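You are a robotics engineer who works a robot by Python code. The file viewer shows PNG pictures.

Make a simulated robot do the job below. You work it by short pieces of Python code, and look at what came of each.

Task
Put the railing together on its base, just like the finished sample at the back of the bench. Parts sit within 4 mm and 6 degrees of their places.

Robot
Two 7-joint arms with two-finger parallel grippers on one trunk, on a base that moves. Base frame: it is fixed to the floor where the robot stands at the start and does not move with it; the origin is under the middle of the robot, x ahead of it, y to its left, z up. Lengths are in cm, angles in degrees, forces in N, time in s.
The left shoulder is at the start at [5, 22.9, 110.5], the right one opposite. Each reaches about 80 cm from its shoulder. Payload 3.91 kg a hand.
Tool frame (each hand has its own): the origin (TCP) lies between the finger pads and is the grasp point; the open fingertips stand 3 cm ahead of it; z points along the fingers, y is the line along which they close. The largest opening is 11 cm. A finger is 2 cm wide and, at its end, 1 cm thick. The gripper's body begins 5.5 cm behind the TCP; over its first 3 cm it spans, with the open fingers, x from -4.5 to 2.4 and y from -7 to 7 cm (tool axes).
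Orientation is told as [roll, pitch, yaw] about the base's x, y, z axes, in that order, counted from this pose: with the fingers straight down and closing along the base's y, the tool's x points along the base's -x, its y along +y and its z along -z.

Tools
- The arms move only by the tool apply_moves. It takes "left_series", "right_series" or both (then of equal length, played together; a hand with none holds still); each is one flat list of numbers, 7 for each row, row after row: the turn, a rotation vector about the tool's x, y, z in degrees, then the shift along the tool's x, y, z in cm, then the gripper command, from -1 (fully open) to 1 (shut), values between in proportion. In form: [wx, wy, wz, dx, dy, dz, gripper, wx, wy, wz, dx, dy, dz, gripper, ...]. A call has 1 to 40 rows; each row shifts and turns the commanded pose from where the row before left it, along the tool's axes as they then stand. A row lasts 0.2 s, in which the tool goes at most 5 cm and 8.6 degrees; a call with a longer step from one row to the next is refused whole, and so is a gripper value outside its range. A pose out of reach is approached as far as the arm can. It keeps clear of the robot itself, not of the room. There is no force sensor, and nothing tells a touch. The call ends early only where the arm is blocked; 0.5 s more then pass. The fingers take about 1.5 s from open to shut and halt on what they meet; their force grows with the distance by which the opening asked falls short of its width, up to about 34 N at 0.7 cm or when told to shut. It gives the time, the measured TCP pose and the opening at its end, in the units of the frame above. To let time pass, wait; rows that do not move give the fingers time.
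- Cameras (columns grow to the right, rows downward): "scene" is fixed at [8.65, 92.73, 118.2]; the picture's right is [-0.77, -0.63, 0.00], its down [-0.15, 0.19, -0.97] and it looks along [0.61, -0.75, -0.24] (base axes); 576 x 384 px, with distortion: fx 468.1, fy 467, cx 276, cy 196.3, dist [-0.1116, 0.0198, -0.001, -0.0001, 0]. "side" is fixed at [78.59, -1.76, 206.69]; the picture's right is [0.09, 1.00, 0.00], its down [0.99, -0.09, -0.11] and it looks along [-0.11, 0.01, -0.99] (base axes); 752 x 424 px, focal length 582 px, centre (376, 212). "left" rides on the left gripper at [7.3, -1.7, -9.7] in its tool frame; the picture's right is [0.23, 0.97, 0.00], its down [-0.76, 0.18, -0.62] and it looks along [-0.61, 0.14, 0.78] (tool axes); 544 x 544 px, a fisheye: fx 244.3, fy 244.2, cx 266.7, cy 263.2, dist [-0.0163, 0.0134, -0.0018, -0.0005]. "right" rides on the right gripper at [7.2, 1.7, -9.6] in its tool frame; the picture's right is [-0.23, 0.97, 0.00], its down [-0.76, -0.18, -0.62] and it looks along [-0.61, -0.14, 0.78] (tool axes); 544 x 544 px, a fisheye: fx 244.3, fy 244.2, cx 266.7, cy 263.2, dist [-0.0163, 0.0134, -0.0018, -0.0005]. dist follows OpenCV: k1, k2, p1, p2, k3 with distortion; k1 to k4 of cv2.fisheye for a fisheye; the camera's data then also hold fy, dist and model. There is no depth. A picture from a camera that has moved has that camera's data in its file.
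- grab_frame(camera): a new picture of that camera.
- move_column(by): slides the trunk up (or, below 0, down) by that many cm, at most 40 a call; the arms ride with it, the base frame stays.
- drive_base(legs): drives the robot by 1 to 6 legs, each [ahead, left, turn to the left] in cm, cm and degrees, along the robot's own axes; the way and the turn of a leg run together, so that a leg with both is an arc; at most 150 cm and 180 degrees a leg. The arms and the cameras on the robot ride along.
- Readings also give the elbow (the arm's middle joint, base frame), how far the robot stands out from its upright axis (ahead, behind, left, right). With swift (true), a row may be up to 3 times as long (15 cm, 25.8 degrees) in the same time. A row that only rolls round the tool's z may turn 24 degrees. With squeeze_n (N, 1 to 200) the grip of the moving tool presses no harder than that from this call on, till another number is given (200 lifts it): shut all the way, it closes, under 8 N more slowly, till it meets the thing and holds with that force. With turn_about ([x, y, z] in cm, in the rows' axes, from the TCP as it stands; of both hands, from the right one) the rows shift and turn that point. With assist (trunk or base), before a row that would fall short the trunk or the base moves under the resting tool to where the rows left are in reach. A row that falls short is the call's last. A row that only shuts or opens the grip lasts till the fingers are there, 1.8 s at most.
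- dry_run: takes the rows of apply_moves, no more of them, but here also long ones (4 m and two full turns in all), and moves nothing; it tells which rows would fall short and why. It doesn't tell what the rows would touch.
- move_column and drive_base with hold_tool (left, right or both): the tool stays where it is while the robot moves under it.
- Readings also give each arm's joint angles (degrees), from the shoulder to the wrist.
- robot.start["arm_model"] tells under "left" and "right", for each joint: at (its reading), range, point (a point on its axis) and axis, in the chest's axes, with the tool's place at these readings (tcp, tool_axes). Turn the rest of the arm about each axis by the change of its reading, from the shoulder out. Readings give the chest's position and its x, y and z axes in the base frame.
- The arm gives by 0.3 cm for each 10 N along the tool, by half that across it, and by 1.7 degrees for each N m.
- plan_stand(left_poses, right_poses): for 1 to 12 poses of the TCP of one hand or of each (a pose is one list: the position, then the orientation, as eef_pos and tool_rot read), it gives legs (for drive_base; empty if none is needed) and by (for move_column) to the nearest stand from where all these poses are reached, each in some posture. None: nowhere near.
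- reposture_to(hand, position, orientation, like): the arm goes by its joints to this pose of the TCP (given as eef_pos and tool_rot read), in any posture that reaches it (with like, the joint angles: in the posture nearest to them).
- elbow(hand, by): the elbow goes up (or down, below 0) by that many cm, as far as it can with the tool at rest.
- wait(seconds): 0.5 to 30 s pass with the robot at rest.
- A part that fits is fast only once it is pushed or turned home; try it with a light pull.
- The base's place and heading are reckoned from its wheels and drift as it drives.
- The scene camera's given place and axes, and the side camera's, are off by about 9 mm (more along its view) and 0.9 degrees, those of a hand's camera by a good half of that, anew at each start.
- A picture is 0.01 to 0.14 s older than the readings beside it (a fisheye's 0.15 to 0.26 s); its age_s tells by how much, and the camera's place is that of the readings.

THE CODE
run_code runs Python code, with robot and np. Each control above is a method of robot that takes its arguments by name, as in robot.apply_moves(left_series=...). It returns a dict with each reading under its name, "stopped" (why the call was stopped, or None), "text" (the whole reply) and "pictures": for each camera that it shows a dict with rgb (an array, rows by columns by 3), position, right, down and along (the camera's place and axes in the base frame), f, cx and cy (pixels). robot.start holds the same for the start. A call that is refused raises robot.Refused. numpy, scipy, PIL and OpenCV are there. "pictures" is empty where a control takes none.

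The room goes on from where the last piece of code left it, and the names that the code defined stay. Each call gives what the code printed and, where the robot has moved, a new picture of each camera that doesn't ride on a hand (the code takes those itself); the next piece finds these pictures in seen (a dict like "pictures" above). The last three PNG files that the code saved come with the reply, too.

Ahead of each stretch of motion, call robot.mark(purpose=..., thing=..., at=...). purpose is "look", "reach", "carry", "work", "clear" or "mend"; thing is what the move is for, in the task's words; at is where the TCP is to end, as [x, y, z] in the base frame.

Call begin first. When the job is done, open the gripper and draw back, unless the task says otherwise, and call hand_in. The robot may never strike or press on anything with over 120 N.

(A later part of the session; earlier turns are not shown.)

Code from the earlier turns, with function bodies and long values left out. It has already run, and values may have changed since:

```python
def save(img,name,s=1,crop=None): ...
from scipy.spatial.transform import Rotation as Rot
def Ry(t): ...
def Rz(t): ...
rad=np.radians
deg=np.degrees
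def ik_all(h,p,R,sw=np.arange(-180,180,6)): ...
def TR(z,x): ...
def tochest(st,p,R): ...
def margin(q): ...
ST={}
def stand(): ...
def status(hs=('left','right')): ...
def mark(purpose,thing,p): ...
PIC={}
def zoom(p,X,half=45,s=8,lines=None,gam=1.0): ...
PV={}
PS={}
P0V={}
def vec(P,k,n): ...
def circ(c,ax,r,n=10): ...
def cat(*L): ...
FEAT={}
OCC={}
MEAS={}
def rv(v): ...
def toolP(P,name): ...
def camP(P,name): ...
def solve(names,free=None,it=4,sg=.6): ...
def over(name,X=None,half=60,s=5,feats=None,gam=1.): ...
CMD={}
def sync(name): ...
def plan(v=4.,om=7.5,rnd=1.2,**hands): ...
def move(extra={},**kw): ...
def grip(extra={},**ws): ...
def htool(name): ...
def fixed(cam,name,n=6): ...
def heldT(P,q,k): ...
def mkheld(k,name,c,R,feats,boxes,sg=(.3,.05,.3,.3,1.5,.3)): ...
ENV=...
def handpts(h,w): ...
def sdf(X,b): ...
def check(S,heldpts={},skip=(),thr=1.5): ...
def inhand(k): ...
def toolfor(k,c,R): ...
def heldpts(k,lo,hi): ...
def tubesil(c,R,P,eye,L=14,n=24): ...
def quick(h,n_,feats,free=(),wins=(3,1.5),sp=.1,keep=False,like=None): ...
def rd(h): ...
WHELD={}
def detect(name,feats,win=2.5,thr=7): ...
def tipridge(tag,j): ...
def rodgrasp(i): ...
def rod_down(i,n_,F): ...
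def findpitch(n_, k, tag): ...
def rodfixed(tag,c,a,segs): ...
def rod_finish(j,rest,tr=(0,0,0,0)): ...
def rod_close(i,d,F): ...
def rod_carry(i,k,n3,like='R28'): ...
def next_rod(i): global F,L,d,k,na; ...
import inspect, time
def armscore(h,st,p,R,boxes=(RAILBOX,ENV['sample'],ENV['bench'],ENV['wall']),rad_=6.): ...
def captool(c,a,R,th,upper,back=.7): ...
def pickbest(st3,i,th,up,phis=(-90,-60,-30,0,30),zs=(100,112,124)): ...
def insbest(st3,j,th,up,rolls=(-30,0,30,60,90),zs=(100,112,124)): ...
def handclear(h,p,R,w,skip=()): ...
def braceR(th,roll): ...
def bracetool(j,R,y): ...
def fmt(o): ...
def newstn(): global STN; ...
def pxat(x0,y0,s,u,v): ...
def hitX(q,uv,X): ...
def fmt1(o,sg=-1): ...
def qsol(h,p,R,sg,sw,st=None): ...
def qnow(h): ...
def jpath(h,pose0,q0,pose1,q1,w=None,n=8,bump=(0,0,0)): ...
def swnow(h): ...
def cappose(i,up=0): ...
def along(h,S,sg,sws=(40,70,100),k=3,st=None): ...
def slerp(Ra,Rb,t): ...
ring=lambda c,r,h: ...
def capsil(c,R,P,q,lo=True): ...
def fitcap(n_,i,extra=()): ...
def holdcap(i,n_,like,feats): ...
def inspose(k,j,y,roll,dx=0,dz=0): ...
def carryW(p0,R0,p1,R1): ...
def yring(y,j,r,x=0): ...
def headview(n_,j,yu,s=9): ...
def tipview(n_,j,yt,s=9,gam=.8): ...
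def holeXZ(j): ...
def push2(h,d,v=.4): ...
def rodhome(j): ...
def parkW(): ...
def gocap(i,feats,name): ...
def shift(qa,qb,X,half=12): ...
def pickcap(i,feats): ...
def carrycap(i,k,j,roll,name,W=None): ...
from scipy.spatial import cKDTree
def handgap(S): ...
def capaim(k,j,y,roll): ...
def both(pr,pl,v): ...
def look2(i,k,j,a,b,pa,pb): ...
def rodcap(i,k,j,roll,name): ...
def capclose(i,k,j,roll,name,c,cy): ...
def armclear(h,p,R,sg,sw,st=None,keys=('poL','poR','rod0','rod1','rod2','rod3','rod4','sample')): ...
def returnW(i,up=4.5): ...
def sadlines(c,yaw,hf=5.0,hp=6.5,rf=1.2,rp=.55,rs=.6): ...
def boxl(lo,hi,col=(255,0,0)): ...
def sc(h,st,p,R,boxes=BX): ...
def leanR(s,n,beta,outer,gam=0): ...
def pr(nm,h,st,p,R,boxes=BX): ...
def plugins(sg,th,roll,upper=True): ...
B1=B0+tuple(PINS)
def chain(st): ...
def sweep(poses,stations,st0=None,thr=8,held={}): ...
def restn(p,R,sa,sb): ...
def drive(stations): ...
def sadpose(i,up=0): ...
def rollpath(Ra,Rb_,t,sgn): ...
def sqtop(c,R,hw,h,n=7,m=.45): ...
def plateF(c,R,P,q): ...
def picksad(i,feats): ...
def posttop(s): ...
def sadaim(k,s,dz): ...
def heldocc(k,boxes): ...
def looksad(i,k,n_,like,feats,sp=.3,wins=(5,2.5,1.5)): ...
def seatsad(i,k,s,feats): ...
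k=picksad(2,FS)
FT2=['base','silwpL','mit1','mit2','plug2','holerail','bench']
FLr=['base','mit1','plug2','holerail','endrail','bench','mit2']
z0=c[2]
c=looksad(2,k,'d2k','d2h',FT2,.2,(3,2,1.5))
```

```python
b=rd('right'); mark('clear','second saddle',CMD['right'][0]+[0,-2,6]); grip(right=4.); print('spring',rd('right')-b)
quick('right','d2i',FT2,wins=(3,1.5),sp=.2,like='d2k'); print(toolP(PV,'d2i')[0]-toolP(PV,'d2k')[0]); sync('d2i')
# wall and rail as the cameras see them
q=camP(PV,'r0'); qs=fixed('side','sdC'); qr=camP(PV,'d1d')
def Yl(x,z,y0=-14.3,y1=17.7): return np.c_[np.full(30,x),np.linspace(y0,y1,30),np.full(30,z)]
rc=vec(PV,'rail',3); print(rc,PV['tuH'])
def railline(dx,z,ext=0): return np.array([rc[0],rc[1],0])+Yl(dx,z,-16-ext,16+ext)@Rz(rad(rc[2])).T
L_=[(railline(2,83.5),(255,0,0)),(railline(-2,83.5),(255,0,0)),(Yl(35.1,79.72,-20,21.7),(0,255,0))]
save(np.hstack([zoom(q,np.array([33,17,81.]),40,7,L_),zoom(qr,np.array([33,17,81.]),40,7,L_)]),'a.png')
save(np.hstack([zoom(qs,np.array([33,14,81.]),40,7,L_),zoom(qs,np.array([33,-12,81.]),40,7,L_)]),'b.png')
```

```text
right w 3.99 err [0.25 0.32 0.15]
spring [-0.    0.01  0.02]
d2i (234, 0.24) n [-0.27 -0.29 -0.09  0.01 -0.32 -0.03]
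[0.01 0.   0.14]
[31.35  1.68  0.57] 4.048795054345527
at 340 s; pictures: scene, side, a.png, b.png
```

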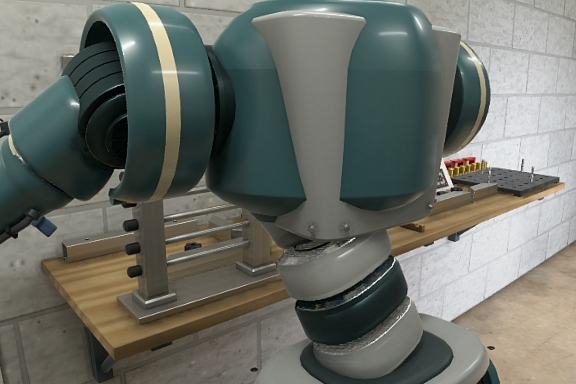

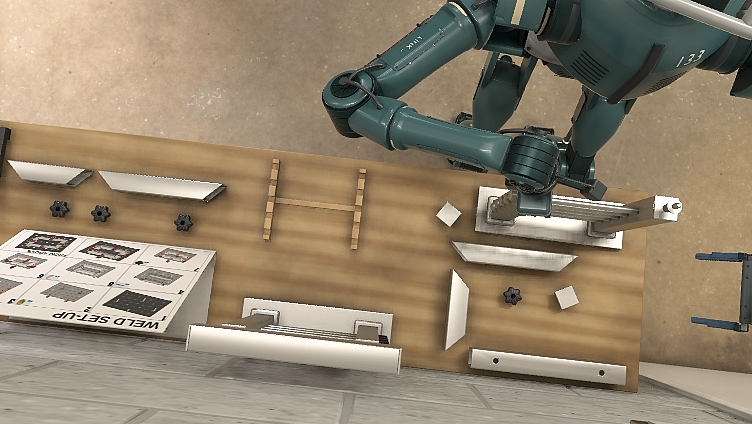

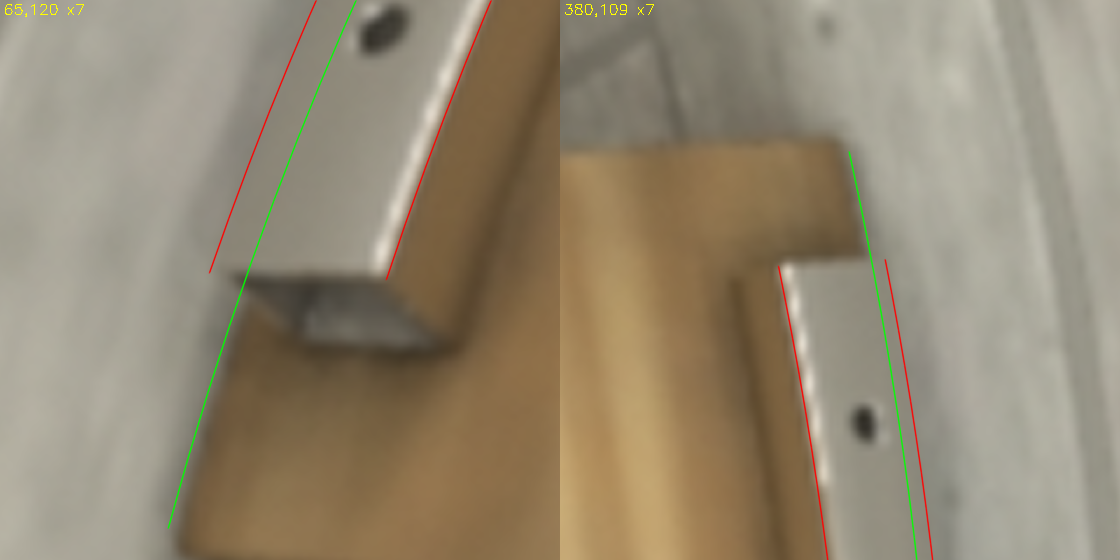

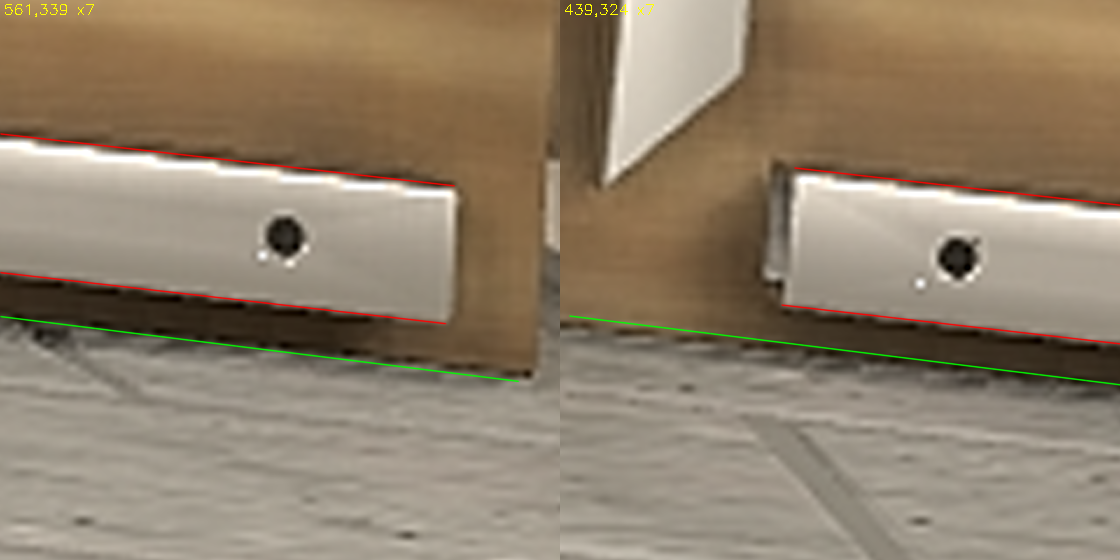

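```python
qh=htool('r0'); w=PIC['r0']['ST']['left_gripper_width']/2
def fl(sg,t1=1.0,t2=1.5,zs=.8):
    P_=np.array([[1,w,3],[1,w+t1,3],[1,w+t1,zs],[1,w+t2,zs],[1,w+t2,-5.5],[1,w,-5.5],[1,w,3],[-1,w,3],[-1,w,-3]],float)*[1,sg,1]
    return np.vstack([np.linspace(a,b,12) for a,b in zip(P_[:-1],P_[1:])])
save(np.hstack([zoom(qh,np.array([1,sg*(w+.5),.3]),55,5,[(fl(sg),(255,0,0))],.6) for sg in (-1,1)]),'a.png')
```

```text
at 340 s; pictures: a.png
```

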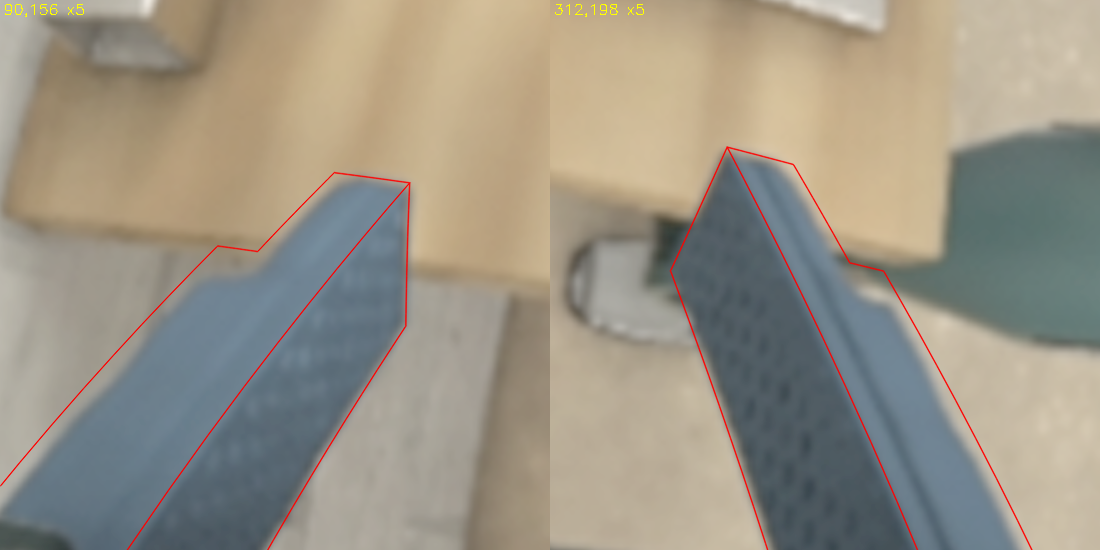

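```python
BE=32; RC=np.array([rc[0],rc[1],79.72+2.02]); RRl=Rz(rad(rc[2]))   # rail frame: y = lean end, z = hole side
def railgrip(c,Rr,side,s_t,ncorner=-1.2,beta=BE):
    """side +1: from the hole side; TCP at s_t along the rail"""
    R=Rr@leanR((0,1,0),(0,0,side),beta,1); n=(ncorner+np.sin(rad(beta))+3*np.cos(rad(beta)))*side
    return c+Rr@[0,s_t,n],R
def hook(gam,dx,zc):
    R=RRl@Ry(rad(-gam))@leanR((0,1,0),(0,0,1),BE,1); sg=np.sign(R[0,1]); cor=np.array([-1,5.5*sg,3.])
    return RC+RRl@[2+dx,2.75-.74,0]+[0,0,zc-RC[2]]-R@cor,R
ENV['wall']=((35.15,-200,0),(60,200,250))
st=stand()
for nm,(p,R) in (('hover',hook(8,-.9,86)),('in',hook(8,.33,81.9)),('shut',railgrip(RC+[-4.6,0,0],RRl,1,2.75))):
    print(nm,p,[armclear('left',p,R,-1,sw,keys=('poL','pinL','rod4','rod3','rod2','rod1')) for sw in (45,75)],handclear('left',p,R,11 if nm!='shut' else 4,skip=['rail']))
def railHO(c,eps,yaw=0):
    s=np.array([-np.cos(rad(eps)),0,np.sin(rad(eps))]); n=np.array([0,1.,0]); return np.array(c,float),Rz(rad(yaw))@np.array([np.cross(s,n),s,n]).T
SW=np.arange(30,121,15)
for c in ((13,2,122),(15,0,120),(15,-2,124)):
  for eps in (15,30):
    cH,RH=railHO(c,eps,-3); pr('L %s %d'%(c,eps),'left',st,*railgrip(cH,RH,1,2.75),B1); pr('R','right',st,*railgrip(cH,RH,-1,-1.05),B1)
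```

```text
hover [26.55  4.38 88.28] [(array([ -1.,  30., 100.]), (11.5, 'rod4'), array([ 56,  14, -46,  62,  67, -76, 122])), (array([  1.,  33., 106.]), (14.1, 'rod4'), array([ 70,  22, -76,  62,  91, -61, 125]))] (1.7, 'fingers', 'wall')
in [27.78  4.39 84.18] [(array([ -1.,  28., 100.]), (10.7, 'rod3'), array([ 56,  11, -47,  53,  68, -71, 115])), (array([  1.,  31., 105.]), (13.1, 'rod4'), array([ 68,  18, -77,  53,  93, -58, 118]))] (0.4, 'fingers', 'bench')
shut [26.72  4.43 83.61] [(array([ -1.,  27., 101.]), (10.3, 'rod3'), array([ 58,   9, -47,  46,  71, -76, 115])), (array([  1.,  30., 105.]), (12.5, 'rod4'), array([ 69,  15, -77,  46,  99, -64, 116]))] (0.7, 'fingers', 'bench')
L (13, 2, 122) 15        18 sw  30 [  51   22  -19  126 -117   70  112] |   18 sw  30 [ 51  22 -19 126  63 -70 -68]
R                        26 sw  75 [  84   43  -66  117 -114   31  131] |   26 sw  75 [ 84  43 -66 117  66 -31 -49]
L (13, 2, 122) 30        23 sw  30 [  58   21  -20  121 -111   79  124] |   23 sw  30 [ 58  21 -20 121  69 -79 -56]
R                        30 sw  60 [  74   35  -49  114 -105   51  129] |   30 sw  60 [ 74  35 -49 114  75 -51 -51]
L (15, 0, 120) 15        21 sw  45 [  56   31  -33  123 -117   55  115] |   21 sw  45 [ 56  31 -33 123  63 -55 -65]
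R                        25 sw  60 [  67   38  -49  114 -109   39  113] |   25 sw  60 [ 67  38 -49 114  71 -39 -67]
L (15, 0, 120) 30        26 sw  45 [  62   29  -33  118 -109   64  125] |   26 sw  45 [ 62  29 -33 118  71 -64 -55]
R                        33 sw  60 [  71   37  -49  111 -101   48  121] |   33 sw  60 [ 71  37 -49 111  79 -48 -59]
L (15, -2, 124) 15       25 sw  45 [  64   26  -34  119 -118   59  119] |   25 sw  45 [ 64  26 -34 119  62 -59 -61]
R                        32 sw  45 [  63   31  -33  112 -107   54  107] |   32 sw  45 [ 63  31 -33 112  73 -54 -73]
L (15, -2, 124) 30       30 sw  45 [  70   25  -34  114 -110   67  129] |   30 sw  45 [ 70  25 -34 114  70 -67 -51]
R                        36 sw  45 [  67   30  -33  108 -101   63  118] |   36 sw  45 [ 67  30 -33 108  79 -63 -62]
at 340 s; pictures: none, as the robot has not moved
```

```python
cH,RH=railHO((14.5,-1,122),28,-3); pB,RBh=railgrip(cH,RH,-1,-1.05); pwait=pB-9*RBh[:,2]
p0,R0=CMD['right']; sync('r0')
WR=[(p0+[0,-1.5,4.5],None,None,1.8),((4,-14,123),slerp(R0,RBh,.35),None),(pwait,RBh,7.)]
ph,Rh=hook(8,-.9,85.8); W=[((21,13,93),slerp(CMD['left'][1],Rh,.7),None),(ph,Rh,None,2)]
S=plan(left=W,right=WR,rnd=2); print(len(S['left'])); check(S,thr=2.5); along('right',S['right'],1,(45,75),k=5); print(handgap(S))
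print(min(armclear('right',p,R,1,sw,keys=('poR','pinR','sample'))[1] for p,R,_ in S['right'][::2] for sw in (50,80) if armclear('right',p,R,1,sw)))
```

```text
26
left near: {('fingers', 'wall'): (1.7, 25.0), ('fingers', 'plug2'): (2.1, 24.0), ('fingers', 'rail'): (2.1, 25.0), ('body', 'wall'): (2.1, 25.0)}
right near: {('fingers', 'poR'): (0.8, 0.5), ('fingers', 'pinR'): (0.7, 0.5)}
[  0 -11 113]  | NO | [ 93  47 -62 120 -66  95 -15]
[  1 -13 119]  | NO | [101  49 -64 112 -57  97 -13]
[  3 -14 122]  | [ 79  39 -31 102 -61 106  19] | [104  54 -70 102 -44  87   5]
[  6 -13 123]  | [ 72  43 -29 104 -61  88  45] | [ 99  58 -69 104 -40  70  30]
[  9 -11 124]  | [ 63  44 -24 112 -73  70  80] | [ 92  62 -66 112 -49  48  66]
[ 11 -10 124]  | [ 60  43 -24 119 -92  63 116] | [ 89  62 -63 119 -74  37 112]
[ 11 -10 124]  | [ 60  43 -24 119 -92  63 116] | [ 89  62 -63 119 -74  37 112]
22.8
(18.5, 'pinR')
at 340 s; pictures: none, as the robot has not moved
```

```python
mark('reach','handrail',hook(8,.33,81.9)[0]); move(left=W,right=WR,rnd=2); status()
FRl=['mit1','mit2','plug1','plug2','holerail','endrail','base']
quick('left','r1',FRl,wins=(5,2.5,1.5),sp=.3,like='r0'); sync('r1')
def farcorner(n_):
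    t,R=toolP(PV,n_); sg=np.sign(R[0,1]); w=PIC[n_]['ST']['left_gripper_width']/2; o=[t+R@np.array(v) for v in ((-1,w*sg,3),(-1,(w+1.5)*sg,.1),(-1,-w*sg,3))]
    print('far inner',(o[0]-RC)@RRl-[2,0,0],'z',o[0][2],'thick outer X',o[1][0],'near z',o[2][2]); return o
farcorner('r1'); q=camP(PV,'r1')
def wallline(): y=np.linspace(-25,21.7,40); return np.c_[35.2-.0113*y,y,79.72+0*y]
im=over('r1',(250,190),190,2,FRl); save(im,'a.png')
save(zoom(q,np.array([33,-5,83.]),70,5,[(railline(2,83.5),(255,0,0)),(railline(-2,83.5),(255,0,0)),(wallline(),(0,255,0))]),'b.png')
```

```text
left rows 25 err [0.21 0.21 0.15] [-0.05  0.01 -0.09] w 11.03
right rows 25 err [0.36 0.43 0.07] [-0.01 -0.07 -0.12] w 6.96
left [26.76  4.59 88.23] z [0.122, -0.53, -0.839] x [-0.067, -0.848, 0.525] w 11.03 q [53, 11, -37, 61, 60, -80, 118] elb [-2. 28. 99.]
right [ 11.08  -9.89 123.82] z [0.514, 0.821, -0.248] x [0.719, -0.57, -0.397] w 6.96 q [96, 62, -73, 119, -72, 32, 111] elb [-16. -48. 119.]
stand [-34.07   2.82  -3.59 116.5 ] t 345.1
r1 (104, 0.28) n [-0.32 -0.22 -0.01  0.06 -0.    0.03]
far inner [-1.    2.    4.18] z 85.92054244172458 thick outer X 33.45914810957665 near z 84.39022355751912
at 345 s; pictures: scene, side, a.png, b.png
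```

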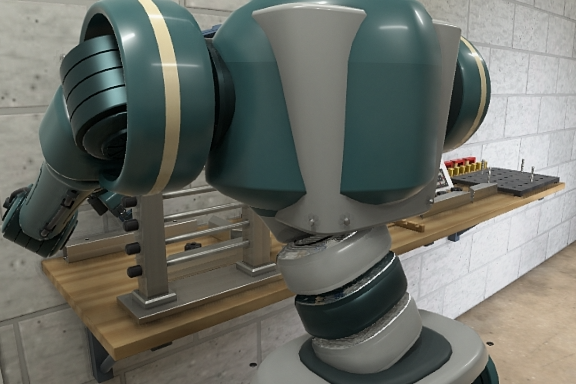

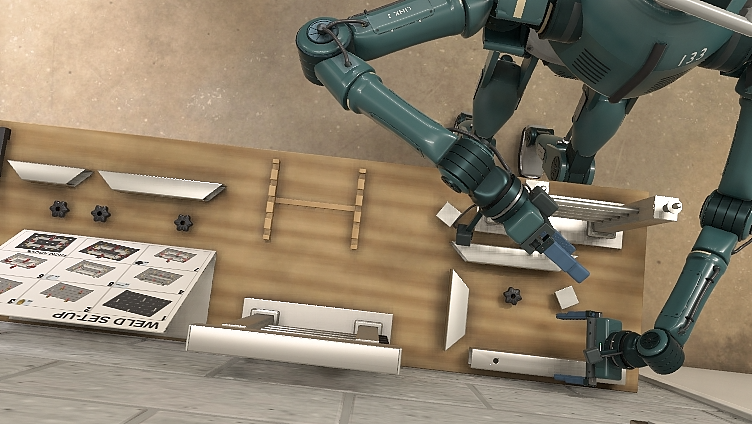

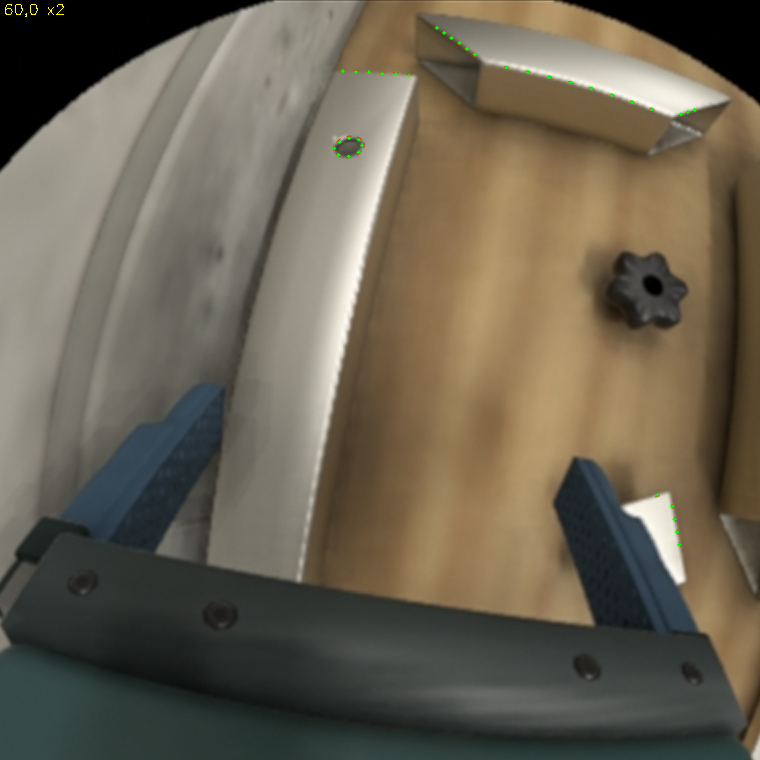

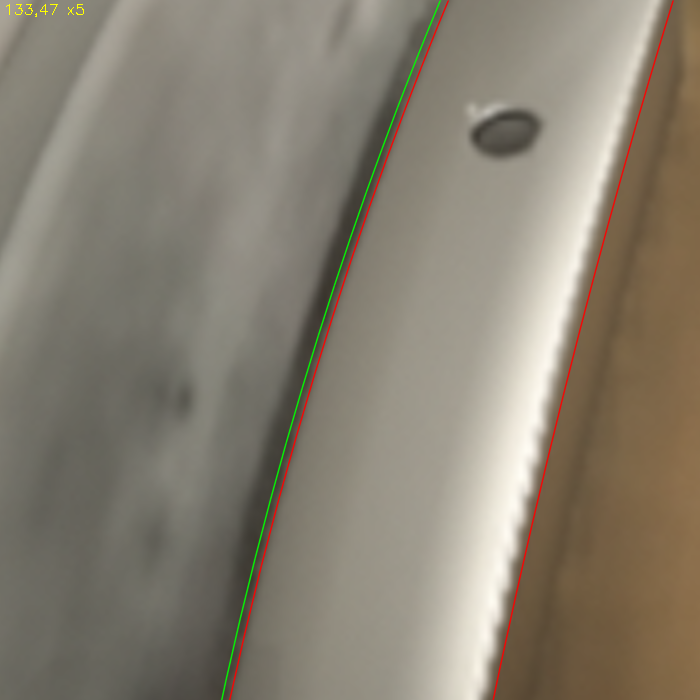

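```python
move(v=.7,left=[(*hook(8,.36,84.7),None)])
quick('left','r2',FRl,wins=(3,2,1.5),sp=.2,like='r1'); sync('r2'); o=farcorner('r2'); dx=((o[0]-RC)@RRl)[0]-2
if .1<dx<.62:
    b=rd('left'); c0=CMD['left'][0]
    move(v=.6,left=[(*hook(8,.36,84.3),None),(*hook(8,.36,83.1),None)]); lag=(CMD['left'][0]-c0)-(rd('left')-b); print('lag',lag)
    quick('left','r3',FRl,wins=(3,2,1.5),sp=.2,like='r2'); sync('r3'); o=farcorner('r3')
    save(zoom(camP(PV,'r3'),o[0]+[-1,-1,0],60,5,[(railline(2,83.5),(255,0,0)),(railline(-2,83.5),(255,0,0))]),'b.png')
```

```text
left rows 6 err [ 0.43  0.21 -0.13] [-0.05  0.01 -0.09] w 11.03
r2 (75, 0.27) n [-0.28 -0.42  0.3   0.05 -0.05  0.03]
far inner [0.38 1.87 3.08] z 84.81657859480529 thick outer X 34.83529534346162 near z 83.27770527946785
left rows 6 err [ 0.39  0.31 -0.2 ] [-0.05  0.01 -0.09] w 11.03
lag [ 0.03  0.02 -0.04]
r3 (47, 0.17) n [-0.25 -0.3   0.22  0.02 -0.08 -0.02]
far inner [0.48 2.   1.38] z 83.11868203732983 thick outer X 34.93603333487837 near z 81.57161060771537
at 348 s; pictures: scene, side, b.png
```

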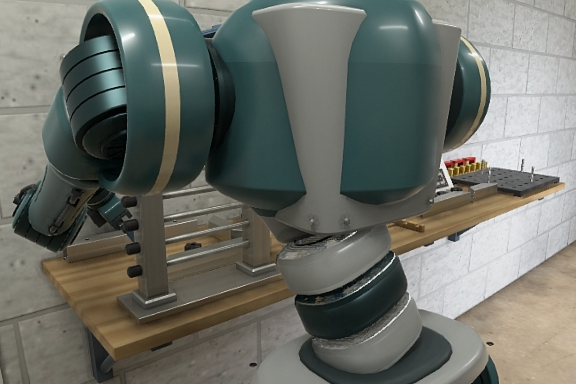

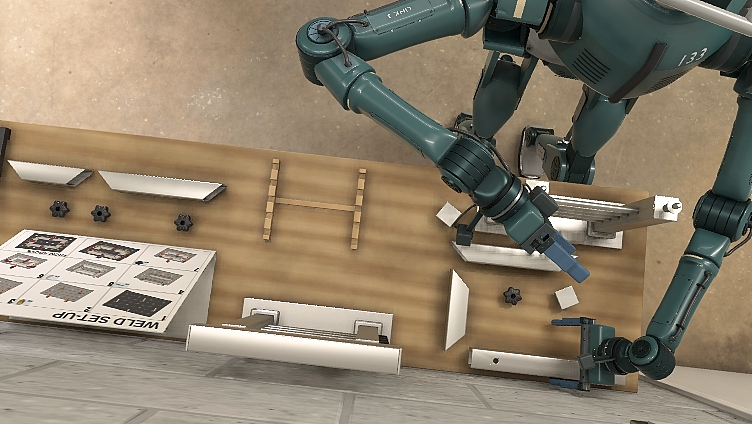

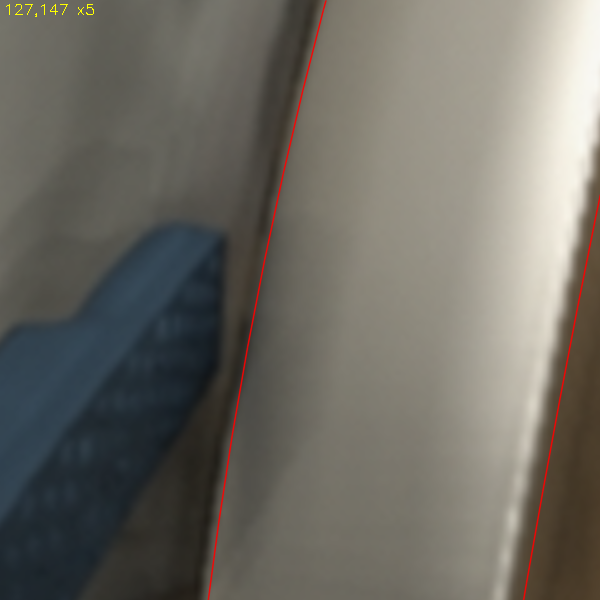

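```python
pg,Rg=railgrip(RC+[-4.6,0,0],RRl,1,2.75,-1.12)
W=[(*hook(8,.28,82.0),11,.6),(pg,Rg,4.7,.2)]
S=plan(left=W,rnd=.6); print(len(S['left'])); check(S,thr=.8,skip=['rail'])
move(left=W,rnd=.6); grip(left=0)
quick('left','r4',['mit1','mit2','plug1','plug2','base'],wins=(4,2,1.5),sp=.15,like='r3'); sync('r4'); print(CMD['left'][0]-pg)
t,R=toolP(PV,'r4'); Rr=R@(RRl.T@Rg).T; c0=np.array([t[0]+.03,RC[1],RC[2]])
def railfeat(c,R,P,q):
    X=[];T=[]
    for y in (11,-11):
        for a in np.linspace(0,2*np.pi,11)[:-1]:
            for sd in (1,):
                if (q['position']-c)@R[:,2]*sd>2.2: X.append(c+R@[.57*np.cos(a),y+.57*np.sin(a),2.02*sd]); T.append(R@[-np.sin(a),np.cos(a),0])
                else: X.append(c+[0,0,-300]); T.append(R[:,0])
    return np.array(X),np.array(T)
q=camP(PV,'r4'); rl=lambda dx,dz:c0+Yl(dx,dz,-16,16)@Rr.T; tt=np.linspace(0,2*np.pi,30)
save(zoom(q,(262,170),170,2,[(rl(2,1.75),(255,0,0)),(rl(-2,1.75),(255,0,0)),(c0+np.c_[.57*np.cos(tt),-11+.57*np.sin(tt),2.02+0*tt]@Rr.T,(0,255,0))]),'a.png')
```

```text
12
left near: {('fingers', 'wall'): (0.4, 1.0), ('body', 'wall'): (0.7, 1.0), ('fingers', 'bench'): (0.6, 4.0)}
left rows 11 err [ 0.39  0.2  -0.18] [-0.19 -0.43  0.51] w 4.75
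left w 4.26 err [ 0.34  0.19 -0.21]
r4 (55, 0.47) n [-0.16 -0.29 -0.02  0.04 -0.21 -0.  ]
[ 0.13  0.   -0.14]
at 352 s; pictures: scene, side, a.png
```

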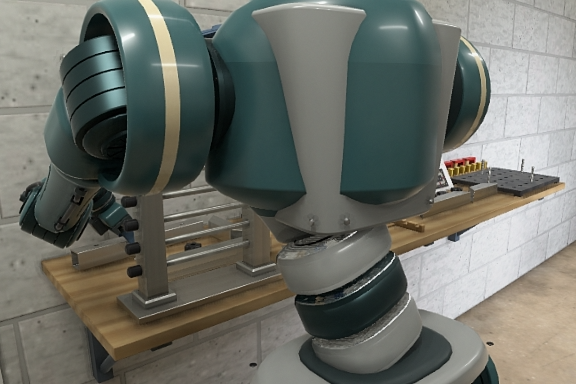

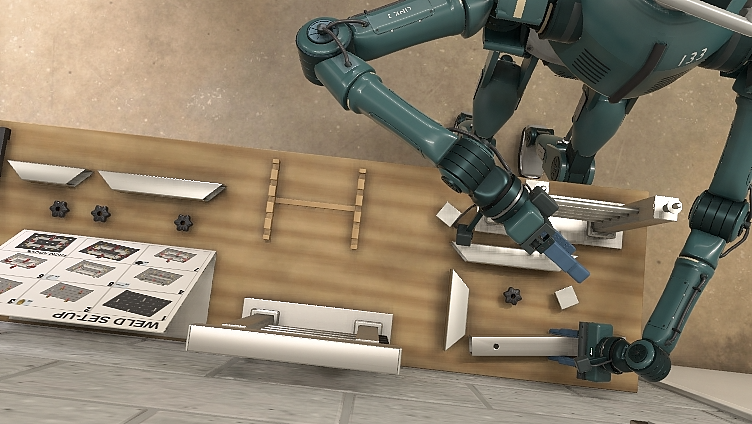

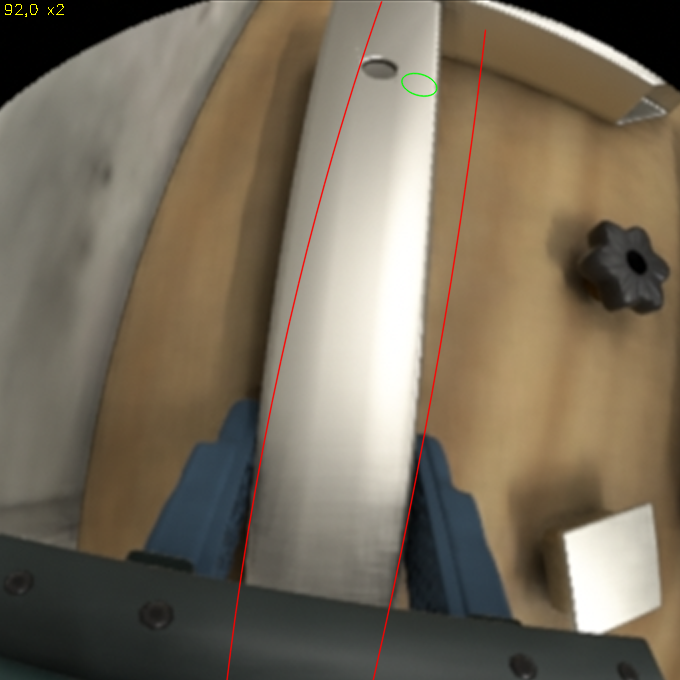

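```python
qs=fixed('side','sdD'); print(ST['left_gripper_width'])
FEAT['silrail']=lambda P,q:tubesil(np.array([P['rail0'],P['rail1'],P['zb']+2.02]),Rz(rad(P['rail2'])),P,q['position'],16,30)
for i_,(v,s_) in enumerate(((27.1,2),(1.6,1),(6.5,5))): PV['rail%d'%i_]=P0V['rail%d'%i_]=v; PS['rail%d'%i_]=s_
MEAS['r4']={}
for win in (8,4,2): detect('r4',['silrail','holerail'],win); detect('sdD',['holerail','endrail'],min(win,3)); o=solve(['r4','sdD'],['rail'],it=3); print(o,vec(PV,'rail',3))
save(np.hstack([over('r4',(262,150),150,2,['silrail','holerail']),over('sdD',(545,345),100,3,['silrail','holerail','endrail'])]),'a.png')
```

```text
4.26
{'r4': (40, 0.58), 'sdD': (28, 1.08)} [27.24  1.37  7.03]
{'r4': (41, 0.46), 'sdD': (28, 0.71)} [27.25  1.33  6.94]
{'r4': (41, 0.51), 'sdD': (28, 0.67)} [27.26  1.32  6.92]
at 352 s; pictures: a.png
```

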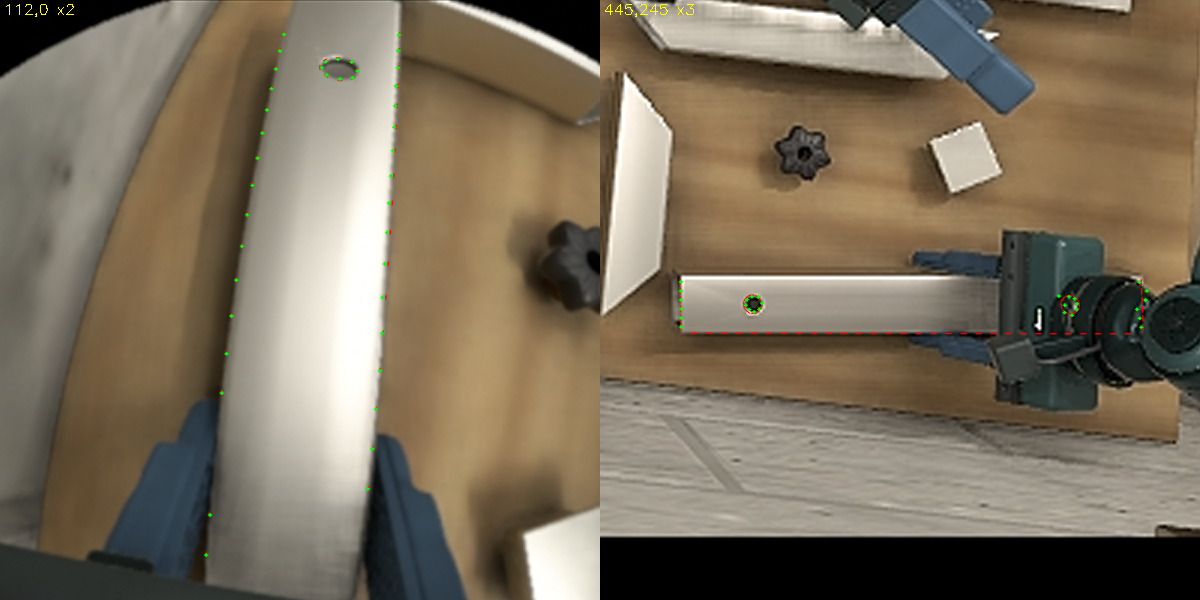

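```python
rc=vec(PV,'rail',3); RC=np.array([rc[0],rc[1],79.72+2.02]); RRl=Rz(rad(rc[2])); pg,Rg=railgrip(RC,RRl,1,2.75,-1.15)
mark('mend','handrail',pg); grip(left=4.8); move(om=2.5,v=.5,left=[(pg,Rg,4.8)]); grip(left=0)
quick('left','r5',['mit1','mit2','plug1','plug2','base'],wins=(4,2,1.5),sp=.15,like='r4'); sync('r5'); print(CMD['left'][0]-pg)
OCC.pop('holerail',None); ENV.pop('rail',None); WHELD['left']=4
def railholes(c,R,P,q):
    return tuple(v for v in (lambda X,T:(X@R.T+c,T@R.T))(*cat(*[circ(np.array([0,y,2.]),(0,0,1),.6,12) for y in (11,-11)])))
kA='hA_'; mkheld(kA,'r5',RC,RRl,{'silhA':lambda c,R,P,q:tubesil(c,R,P,q['position'],16,30),'holehA':railholes},[],sg=(.15,.15,.15,.4,.4,.4))
for win in (4,2): detect('r5',['silhA','holehA'],win); M=MEAS['r5']; o=solve(['r5'],[kA],it=2)
print(o,vec(PV,kA,6),inhand(kA)); save(over('r5',(262,150),150,2,['silhA','holehA']),'a.png')
```

```text
left w 4.83 err [ 0.13  0.22 -0.05]
left rows 5 err [0.31 0.27 0.04] [ 0.05  0.43 -0.97] w 4.83
left w 3.99 err [0.32 0.3  0.04]
r5 (54, 0.36) n [-0.37 -0.37  0.11  0.01 -0.29  0.  ]
[-0.14 -0.01 -0.08]
{'r5': (97, 0.37)} [-0.    0.14  0.29 -0.13 -0.15  0.45] (array([ 1.37, -0.02,  3.31]), array([[-0.  , -0.85,  0.53],
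       [-1.  ,  0.  ,  0.  ],
       [-0.  , -0.53, -0.85]]))
at 355 s; pictures: scene, side, a.png
```

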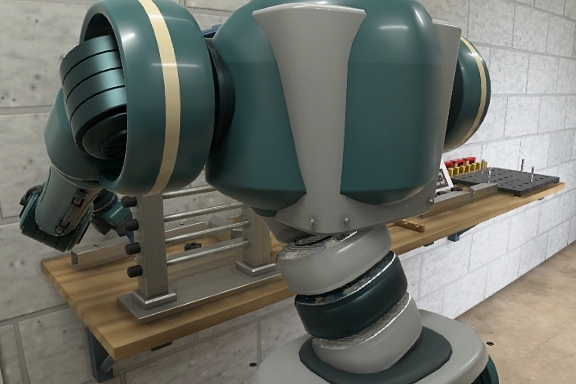

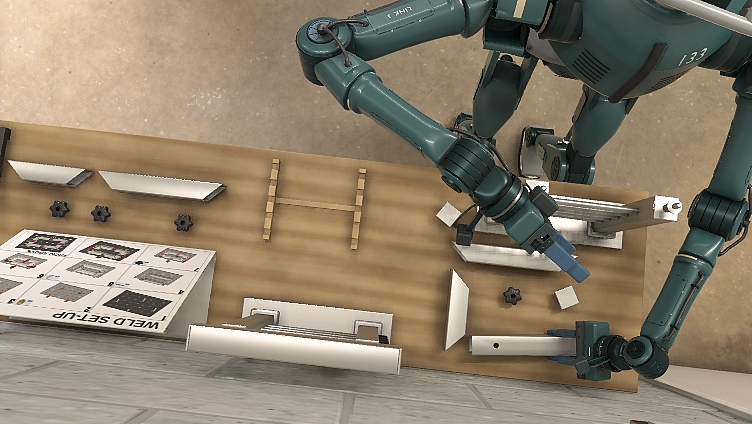

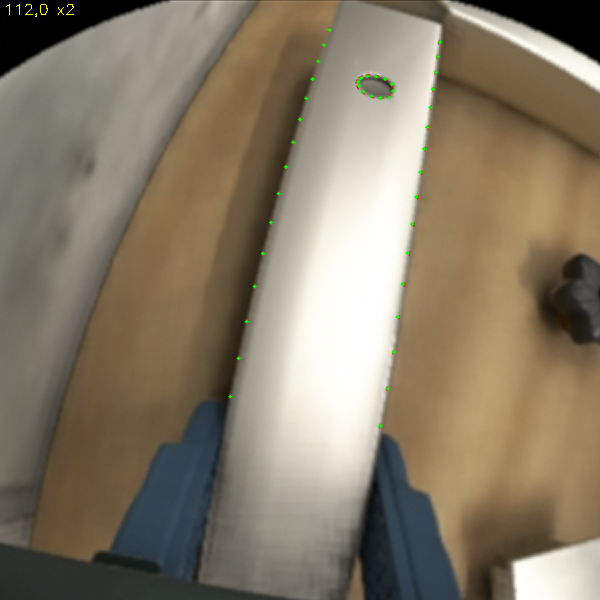

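```python
cA0,RA0=heldT(PV,camP(PV,'r5'),kA); print(cA0)
def railW(k,c,R,v=None): w=(*toolfor(k,c,R),None); return w if v is None else w+(v,)
W=[railW(kA,cA0+[-.5,0,6],RA0,1.5),railW(kA,(22,2,105),slerp(RA0,RH,.3)),railW(kA,(17,1,119),slerp(RA0,RH,.7)),railW(kA,cH,RH)]
S=plan(left=W,rnd=2,v=3,om=6); print(len(S['left'])); HPA=heldpts(kA,(-2,-16,-2),(2,16,2)); check(S,{'left':HPA},thr=5,skip=['bench']); along('left',S['left'],-1,(35,60,85),k=3)
print([min((armclear('left',p,R,-1,sw,keys=('poL','pinL','rod4','rod3','rod2','rod1')) or (0,(99,)))[1] for p,R,_ in S['left']) for sw in (30,45,70)])
B_=np.vstack(list(handpts('right',7).values()))@CMD['right'][1].T+CMD['right'][0]; tr=cKDTree(B_)
print(min(tr.query(np.vstack([HPA]+list(handpts('left',4).values()))[::2]@R.T+p)[0].min() for p,R,_ in S['left']))
```

```text
[27.13  1.15 81.49]
30
left near: {('fingers', 'wall'): (5.0, 1.0), ('fingers', 'plug2'): (4.0, 1.0), ('body', 'wall'): (1.5, 0.5), ('body', 'plug2'): (4.5, 0.5), ('cam', 'wall'): (4.2, 9.0), ('wrist', 'wall'): (4.1, 1.0), ('held', 'wall'): (1.3, 16.5), ('held', 'mit2'): (1.0, 0.5), ('held', 'plug2'): (4.6, 3.5), ('held', 'poL'): (3.4, 18.0), ('held', 'pinL'): (3.0, 19.0)}
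[27  4 84]  | [ 53   7 -38  50  61 -77 120] | [ 61  14 -62  50  82 -67 124] | [ 72  16 -87  50 105 -56 123]
[27  4 86]  | [ 54   8 -37  54  60 -80 124] | [ 63  15 -61  54  82 -69 127] | [ 74  18 -87  54 104 -58 127]
[26  4 92]  | [ 56  11 -36  62  64 -86 134] | [ 65  19 -60  62  85 -74 137] | [ 78  23 -86  62 107 -61 136]
[23  5 99]  | [ 58  14 -33  71  73 -92 154] | [ 68  24 -57  71  93 -77 156] | [ 83  29 -85  71 115 -63 152]
[ 21   5 106]  | NO | NO | [ 88  35 -84  79 123 -61 170]
[ 19   5 111]  | [  60   21  -29   87   88  -89 -161] | [  72   33  -53   87  106  -71 -163] | [  92   40  -83   87  129  -56 -172]
[ 17   4 115]  | [  60   23  -27   95   90  -83 -138] | [  73   37  -51   95  108  -65 -141] | [  95   44  -82   95  131  -48 -152]
[ 15   4 119]  | [  60   24  -26  103   88  -77 -114] | [  74   39  -49  103  104  -58 -116] | [  98   47  -82  103  127  -40 -128]
[ 14   3 122]  | [ 59  23 -25 110  80 -72 -89] | [ 73  40 -48 110  94 -52 -88] | [ 99  49 -80 110 113 -31 -95]
[ 12   2 123]  | [ 59  21 -26 117  69 -72 -64] | [ 73  38 -47 117  78 -51 -57] | [ 99  48 -78 117  87 -30 -52]
[ 12   1 123]  | [ 59  21 -26 119  65 -72 -57] | [ 74  38 -47 119  73 -52 -48] | [ 99  48 -78 119  80 -31 -40]
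[(8.4, 'rod3'), (10.2, 'rod3'), (12.3, 'rod4')]
4.679419247591826
at 355 s; pictures: none, as the robot has not moved
```

```python
rng=np.random.default_rng(1); SW=np.arange(20,111,15); st=stand(); ang=lambda A_,B_:deg(np.linalg.norm(Rot.from_matrix(A_@B_.T).as_rotvec()))
qL0=qnow('left'); qR0=qnow('right')
def allsol(h,p,R,sg,boxes=B1):
    o=ik_all(h,*tochest(st,p,R),SW); o=o[o[:,6]*sg>0] if len(o) else o
    if not len(o): return []
    Rr=Rz(rad(st[2])); C=np.array([st[0],st[1],st[3]]); Wr=p-19*R[:,2]; Sh=Rr@[5,22.9*(1 if h=='left' else -1),0]+C; E=o[:,8:]@Rr.T+C; t=np.linspace(0,1,7)[None,:,None]
    X=np.concatenate([Sh+(E[:,None]-Sh)*t,E[:,None]+(Wr-E[:,None])*t,np.repeat((Wr+(p-Wr)*t[0]*.6)[None],len(o),0)],1); n=X.shape[1]
    cl=np.min([sdf(X.reshape(-1,3),b) for b in boxes],0).reshape(-1,n).min(1)-6
    m=np.minimum.reduce([margin(o[:,1:8]),o[:,4]-15,cl*5,np.abs(o[:,6])-10]); return [(m[i],o[i]) for i in range(len(o))]
PL={o_:leanR((0,-1,0),(0,0,1),32,o_) for o_ in (1,0)}
qPL=qsol('right',np.array([0,-1,117.]),PL[1],1,80); print(qL0,qR0,qPL)
out=[]; t0=time.time(); n=0
while time.time()-t0<45:
    c=np.array([rng.uniform(6,22),rng.uniform(-14,12),rng.uniform(104,130)]); Rr=rv(rng.normal(size=3)*70)@RA0
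    if Rr[1,2]<.2: continue
    ends=c+np.linspace(-16,16,9)[:,None]*Rr[:,1]
    if ends[:,0].max()>30 or ends[:,0].min()<-9 or min(sdf(ends,b).min() for b in B1)<6: continue
    n+=1; pa,Ra_=toolfor(kA,c,Rr); sa=[(m,o) for m,o in allsol('left',pa,Ra_,-1) if m>15 and abs(o[5]+o[7]-qL0[4]-qL0[6])<150 and o[7]>20]
    if not sa: continue
    ma,oa=max(sa,key=lambda x:x[0])
    for ln in (1,-1):
        Rb_=Rr@leanR((0,ln,0),(0,0,-1),32,1); pb=c+Rr@[0,-1.9+.85*ln,-1.87]; sb=[(m,o) for m,o in allsol('right',pb,Rb_,1) if m>15]
        if not sb: continue
        mb,ob=max(sb,key=lambda x:x[0]); cost=ang(Rr,RA0)+ang(Rb_,CMD['right'][1])*.5+ang(Rb_,PL[1])
        out.append((cost,min(ma,mb),c,Rr,ln,oa,ob))
print(n,len(out))
for o in sorted(out,key=lambda o:o[0]-4*min(o[1],28))[:12]: print(round(o[0]),round(o[1]),o[2].round(0),'s',o[3][:,1].round(2),'n',o[3][:,2].round(2),o[4],o[5][:8].round().astype(int),o[6][:8].round().astype(int))
```

```text
[ 53.7   6.5 -36.2  48.4  59.8 -77.7 119.2] [ 96.3  62.4 -73.  119.3 -72.3  32.5 110.5] [ 98.95  34.95 -66.87 115.46 -65.91  79.94  -7.26]
9341 1552
223 34 [ 14.  10. 128.] s [ 0.57  0.76 -0.3 ] n [-0.74  0.64  0.22] -1 [ 20  52  27  -4 110  92 -72  97] [ 95 104  20 -92  67   9  64  29]
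223 30 [ 12.  10. 128.] s [ 0.55  0.77 -0.34] n [-0.71  0.64  0.3 ] -1 [ 20  53  28  -3 114  93 -76 106] [ 95 104  24 -92  78  13  57  31]
223 34 [ 16.   6. 126.] s [ 0.58  0.81 -0.09] n [-0.8   0.59  0.13] -1 [ 20  53  21  -8 110  81 -72  86] [ 80  93  21 -78  62  -4  74  21]
223 32 [ 16.   7. 126.] s [ 0.32  0.86 -0.39] n [-0.71  0.49  0.51] -1 [ 20  57  21  -9 112  75 -82 123] [ 80  90  16 -79  55   5  80  45]
223 38 [ 19.   7. 125.] s [ 0.47  0.85 -0.24] n [-0.67  0.52  0.53] -1 [ 50  74  41 -37  96 102 -65 104] [ 95  94  15 -95  53  25  77  26]
223 34 [ 13.  -8. 127.] s [ 0.64  0.74 -0.2 ] n [-0.71  0.67  0.21] -1 [ 50  71  24 -42 108  81 -47 108] [ 65  81  42 -58  80 -14  75  41]
224 37 [ 18.   3. 123.] s [ 0.41  0.88 -0.24] n [-0.65  0.47  0.6 ] -1 [ 50  74  36 -38 100  92 -67 117] [ 80  84  20 -80  57  13  78  34]
224 30 [ 10.  -2. 128.] s [ 0.64  0.76 -0.08] n [-0.73  0.64  0.22] -1 [ 35  65  22 -25 114  80 -67 103] [ 80  91  43 -76  88   3  64  23]
224 36 [ 18.   4. 122.] s [0.59 0.81 0.  ] n [-0.8   0.58  0.1 ] -1 [ 20  49  18 -10 108  78 -70  76] [ 80  88  21 -79  58  -3  78  10]
224 31 [ 16.   5. 113.] s [ 0.62  0.68 -0.38] n [-0.7   0.7   0.11] -1 [ 20  29  18  -8 107  96 -60  68] [ 95  93  28 -96  73  -2  64  22]
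225 29 [ 17.  10. 120.] s [0.5  0.86 0.08] n [-0.87  0.5   0.04] -1 [ 20  41  24  -3 115  78 -69  71] [ 95  94   8 -94  44   9  86  -3]
225 29 [ 16.   6. 126.] s [ 0.14  0.95 -0.27] n [-0.59  0.3   0.75] -1 [ 80 107  52 -75 105 108 -54 137] [ 95  91  13 -95  53  34  86  40]
at 355 s; pictures: none, as the robot has not moved
```

```python
def frame_sn(s,n):
    s=np.array(s,float); s/=np.linalg.norm(s); n=np.array(n,float); n-=s*(n@s); n/=np.linalg.norm(n); return np.array([np.cross(s,n),s,n]).T
cH=np.array([15.,0,123.]); RH=frame_sn((.52,.84,-.14),(-.76,.54,.3))
def gripB(c,Rr): return c+Rr@[0,-2.6,-1.85],Rr@leanR((0,-1,0),(0,0,-1),32,1)
pB,RBh=gripB(cH,RH); pwait=pB-7*RBh[:,2]; print(pB,RBh[:,2],RBh[:,1])
W=[railW(kA,cA0+[-.7,0,6],RA0,1.5),railW(kA,(21,2,103),slerp(RA0,RH,.45)),railW(kA,(16,1,117),slerp(RA0,RH,.9)),railW(kA,cH,RH,2)]
R0=CMD['right'][1]; WR=[((15,-22,125),slerp(R0,RBh,.5),None),(pB-14*RBh[:,2]+[1,0,1],RBh,None),(pwait,RBh,None,1.2)]
S=plan(left=W,right=WR,rnd=2,v=3,om=6); print(len(S['left'])); check(S,{'left':HPA},thr=6,skip=['bench']); along('left',S['left'],-1,(35,65),k=4); along('right',S['right'],1,(60,90),k=4)
print([min((armclear('left',p,R,-1,sw,keys=('poL','pinL','rod4','rod3','rod2','rod1')) or (0,(99,)))[1] for p,R,_ in S['left']) for sw in (25,45,70)])
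print([min((armclear('right',p,R,1,sw,keys=('poR','pinR','sample')) or (0,(99,)))[1] for p,R,_ in S['right']) for sw in (60,80,100)])
def gapLR(S,hl=None,hr=None):
    o=[]
    for a,b in zip(S['left'],S['right']):
        A_=np.vstack(list(handpts('left',max(a[2],WHELD['left'])).values())+([hl] if hl is not None else []))@a[1].T+a[0]; B_=np.vstack(list(handpts('right',max(b[2],WHELD['right'])).values())+([hr] if hr is not None else []))@b[1].T+b[0]
        o.append(cKDTree(A_[::2]).query(B_[::2])[0].min())
    return np.round(o,1)
print(gapLR(S,HPA))
```

```text
[ 15.1   -3.18 122.79] [-0.39  0.9   0.19] [-0.34  0.05 -0.94]
23
left near: {('fingers', 'wall'): (5.0, 1.0), ('fingers', 'plug2'): (3.9, 0.5), ('body', 'wall'): (1.5, 0.5), ('body', 'plug2'): (4.5, 0.5), ('cam', 'wall'): (4.5, 1.0), ('wrist', 'wall'): (4.1, 0.5), ('held', 'wall'): (4.2, 0.5), ('held', 'mit2'): (1.0, 0.5), ('held', 'plug2'): (4.5, 3.5), ('held', 'knob'): (5.2, 4.0), ('body', 'pinL'): (5.6, 17.5)}
right near: {('cam', 'sample'): (0.4, 9.5), ('wrist', 'sample'): (-2.6, 13.5), ('cam', 'wall'): (0.9, 15.0), ('body', 'sample'): (5.5, 12.0), ('wrist', 'wall'): (1.0, 15.0)}
[27  4 84]  | [ 53   7 -38  50  61 -77 120] | [ 63  15 -67  50  86 -65 124]
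[26  4 88]  | [ 54   9 -37  58  61 -82 125] | [ 65  18 -66  58  86 -68 130]
[24  5 96]  | [ 50  16 -33  81  61 -84 127] | [ 66  29 -63  81  82 -65 134]
[ 20   5 105]  | [ 48  22 -28 101  64 -79 122] | [ 66  39 -57 101  80 -57 129]
[ 17   5 114]  | [ 49  25 -25 112  69 -71 112] | [ 68  44 -53 112  81 -47 120]
[ 15   4 122]  | [ 56  25 -24 114  74 -66 106] | [ 74  45 -52 114  86 -41 111]
[ 15   4 123]  | [ 58  25 -24 113  74 -66 105] | [ 76  44 -52 113  87 -40 110]
[ 11 -10 124]  | [ 69  54 -39 120 -85  50 115] | [115  64 -95 120 -59  25 101]
[ 13 -16 124]  | [ 67  57 -39 104 -51  53  78] | [ 114   66 -100  104  -12   40   50]
[ 16 -20 124]  | [ 73  50 -48  77 -25  75  49] | [102  56 -95  77   4  71  30]
[ 20 -17 122]  | [ 80  31 -56  47 -16  97  35] | [ 93  35 -91  47  10  97  23]
[ 20 -14 121]  | [ 81  22 -58  37 -14 104  31] | [ 91  25 -90  37  12 104  21]
[ 18 -10 121]  | [ 78  25 -57  52 -15  94  32] | [ 91  29 -90  52  12  94  19]
[ 18  -9 121]  | [ 77  26 -56  54 -15  92  32] | [ 91  30 -90  54  12  92  18]
[(7.7, 'rod3'), (10.2, 'rod3'), (12.3, 'rod4')]
[(0.7, 'sample'), (0.7, 'sample'), (0.7, 'sample')]
[27.4 27.3 27.  26.5 26.2 25.8 25.1 24.1 22.9 20.5 16.6 12.5  8.9  6.3  4.5  3.7  2.5  1.7  2.3  2.8  2.9  3.   3.1]
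at 355 s; pictures: none, as the robot has not moved
```

```python
def tryHO(c,zA,xA,verbose=True):
    global cH,RH,pB,RBh,pwait,W,WR,S
    RtA=TR(zA,xA); cH=np.array(c,float); RH=RtA@inhand(kA)[1]; pB,RBh=gripB(cH,RH); pwait=pB-7.5*RBh[:,2]; print('s',RH[:,1],'n',RH[:,2],'pB',pB)
    W=[railW(kA,cA0+[-.7,0,6],RA0,1.5),railW(kA,(22,3,104),slerp(RA0,RH,.4)),railW(kA,(15,2.5,121),slerp(RA0,RH,.85)),railW(kA,cH,RH,2)]
    R0=CMD['right'][1]; WR=[(pB-14*RBh[:,2]+[2,0,2],slerp(R0,RBh,.8),None),(pB-12*RBh[:,2]+[1.5,0,1],RBh,None,.7),(pwait,RBh,None,1.2)]
    S=plan(left=W,right=WR,rnd=2,v=3,om=6); print(len(S['left'])); check(S,{'left':HPA},thr=6,skip=['bench','plug2','mit2','knob']); along('left',S['left'][12:],-1,(35,65),k=4); along('right',S['right'],1,(60,90),k=5)
    print([min((armclear('left',p,R,-1,sw,keys=('poL','pinL','rod4','rod3','rod2','rod1')) or (0,(99,)))[1] for p,R,_ in S['left']) for sw in (25,45,70)])
    print([min((armclear('right',p,R,1,sw,keys=('poR','pinR','sample')) or (0,(99,)))[1] for p,R,_ in S['right']) for sw in (60,80,100)]); print(gapLR(S,HPA))
tryHO((11,2,125),(.1,-.97,-.2),(-.95,-.1,.25))
```

```text
s [ 0.76  0.64 -0.1 ] n [-0.59  0.75  0.3 ] pB [ 10.13  -1.06 124.71]
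23
left near: {('fingers', 'wall'): (5.0, 1.0), ('body', 'wall'): (1.5, 0.5), ('cam', 'wall'): (4.5, 1.0), ('wrist', 'wall'): (4.1, 0.5), ('held', 'wall'): (4.2, 0.5)}
right near: {('body', 'pinR'): (5.2, 22.0)}
[ 21   6 107]  | [ 53  22 -28  93  75 -83 114] | [ 70  38 -57  93  95 -61 116]
[ 18   6 117]  | [ 57  26 -24 101  87 -77 102] | [ 74  44 -54 101 107 -54  99]
[ 13   6 124]  | [ 61  28 -23 105  98 -72  90] | [ 79  47 -53 105 121 -49  81]
[ 12   5 125]  | [ 62  28 -23 106 100 -70  88] | [ 80  47 -52 106 123 -48  77]
[ 11 -10 124]  | [ 69  54 -39 120 -85  50 115] | [115  64 -95 120 -59  25 101]
[ 12 -12 124]  | [ 64  55 -39 110 -56  45  80] | [109  65 -96 110 -12  31  47]
[ 13 -14 124]  | [ 65  51 -43  95 -27  57  47] | [100  59 -93  95   9  53  21]
[ 13 -12 123]  | [ 65  46 -46  90 -19  63  37] | [ 95  54 -91  90  14  62  13]
[ 11  -9 123]  | [ 64  44 -47  95 -20  58  36] | [ 94  52 -91  95  15  57  10]
[ 11  -8 123]  | [ 64  44 -47  96 -20  57  37] | [ 94  52 -91  96  15  56  10]
[(7.7, 'rod3'), (10.2, 'rod3'), (12.3, 'rod4')]
[(13.4, 'sample'), (13.4, 'sample'), (13.4, 'sample')]
[27.4 27.2 26.5 25.4 24.2 22.8 21.2 19.8 18.6 17.7 14.8 12.   9.3  5.9  2.7  0.3  0.2  0.3  0.8  1.9  2.9  3.3  3.5]
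at 355 s; pictures: none, as the robot has not moved
```

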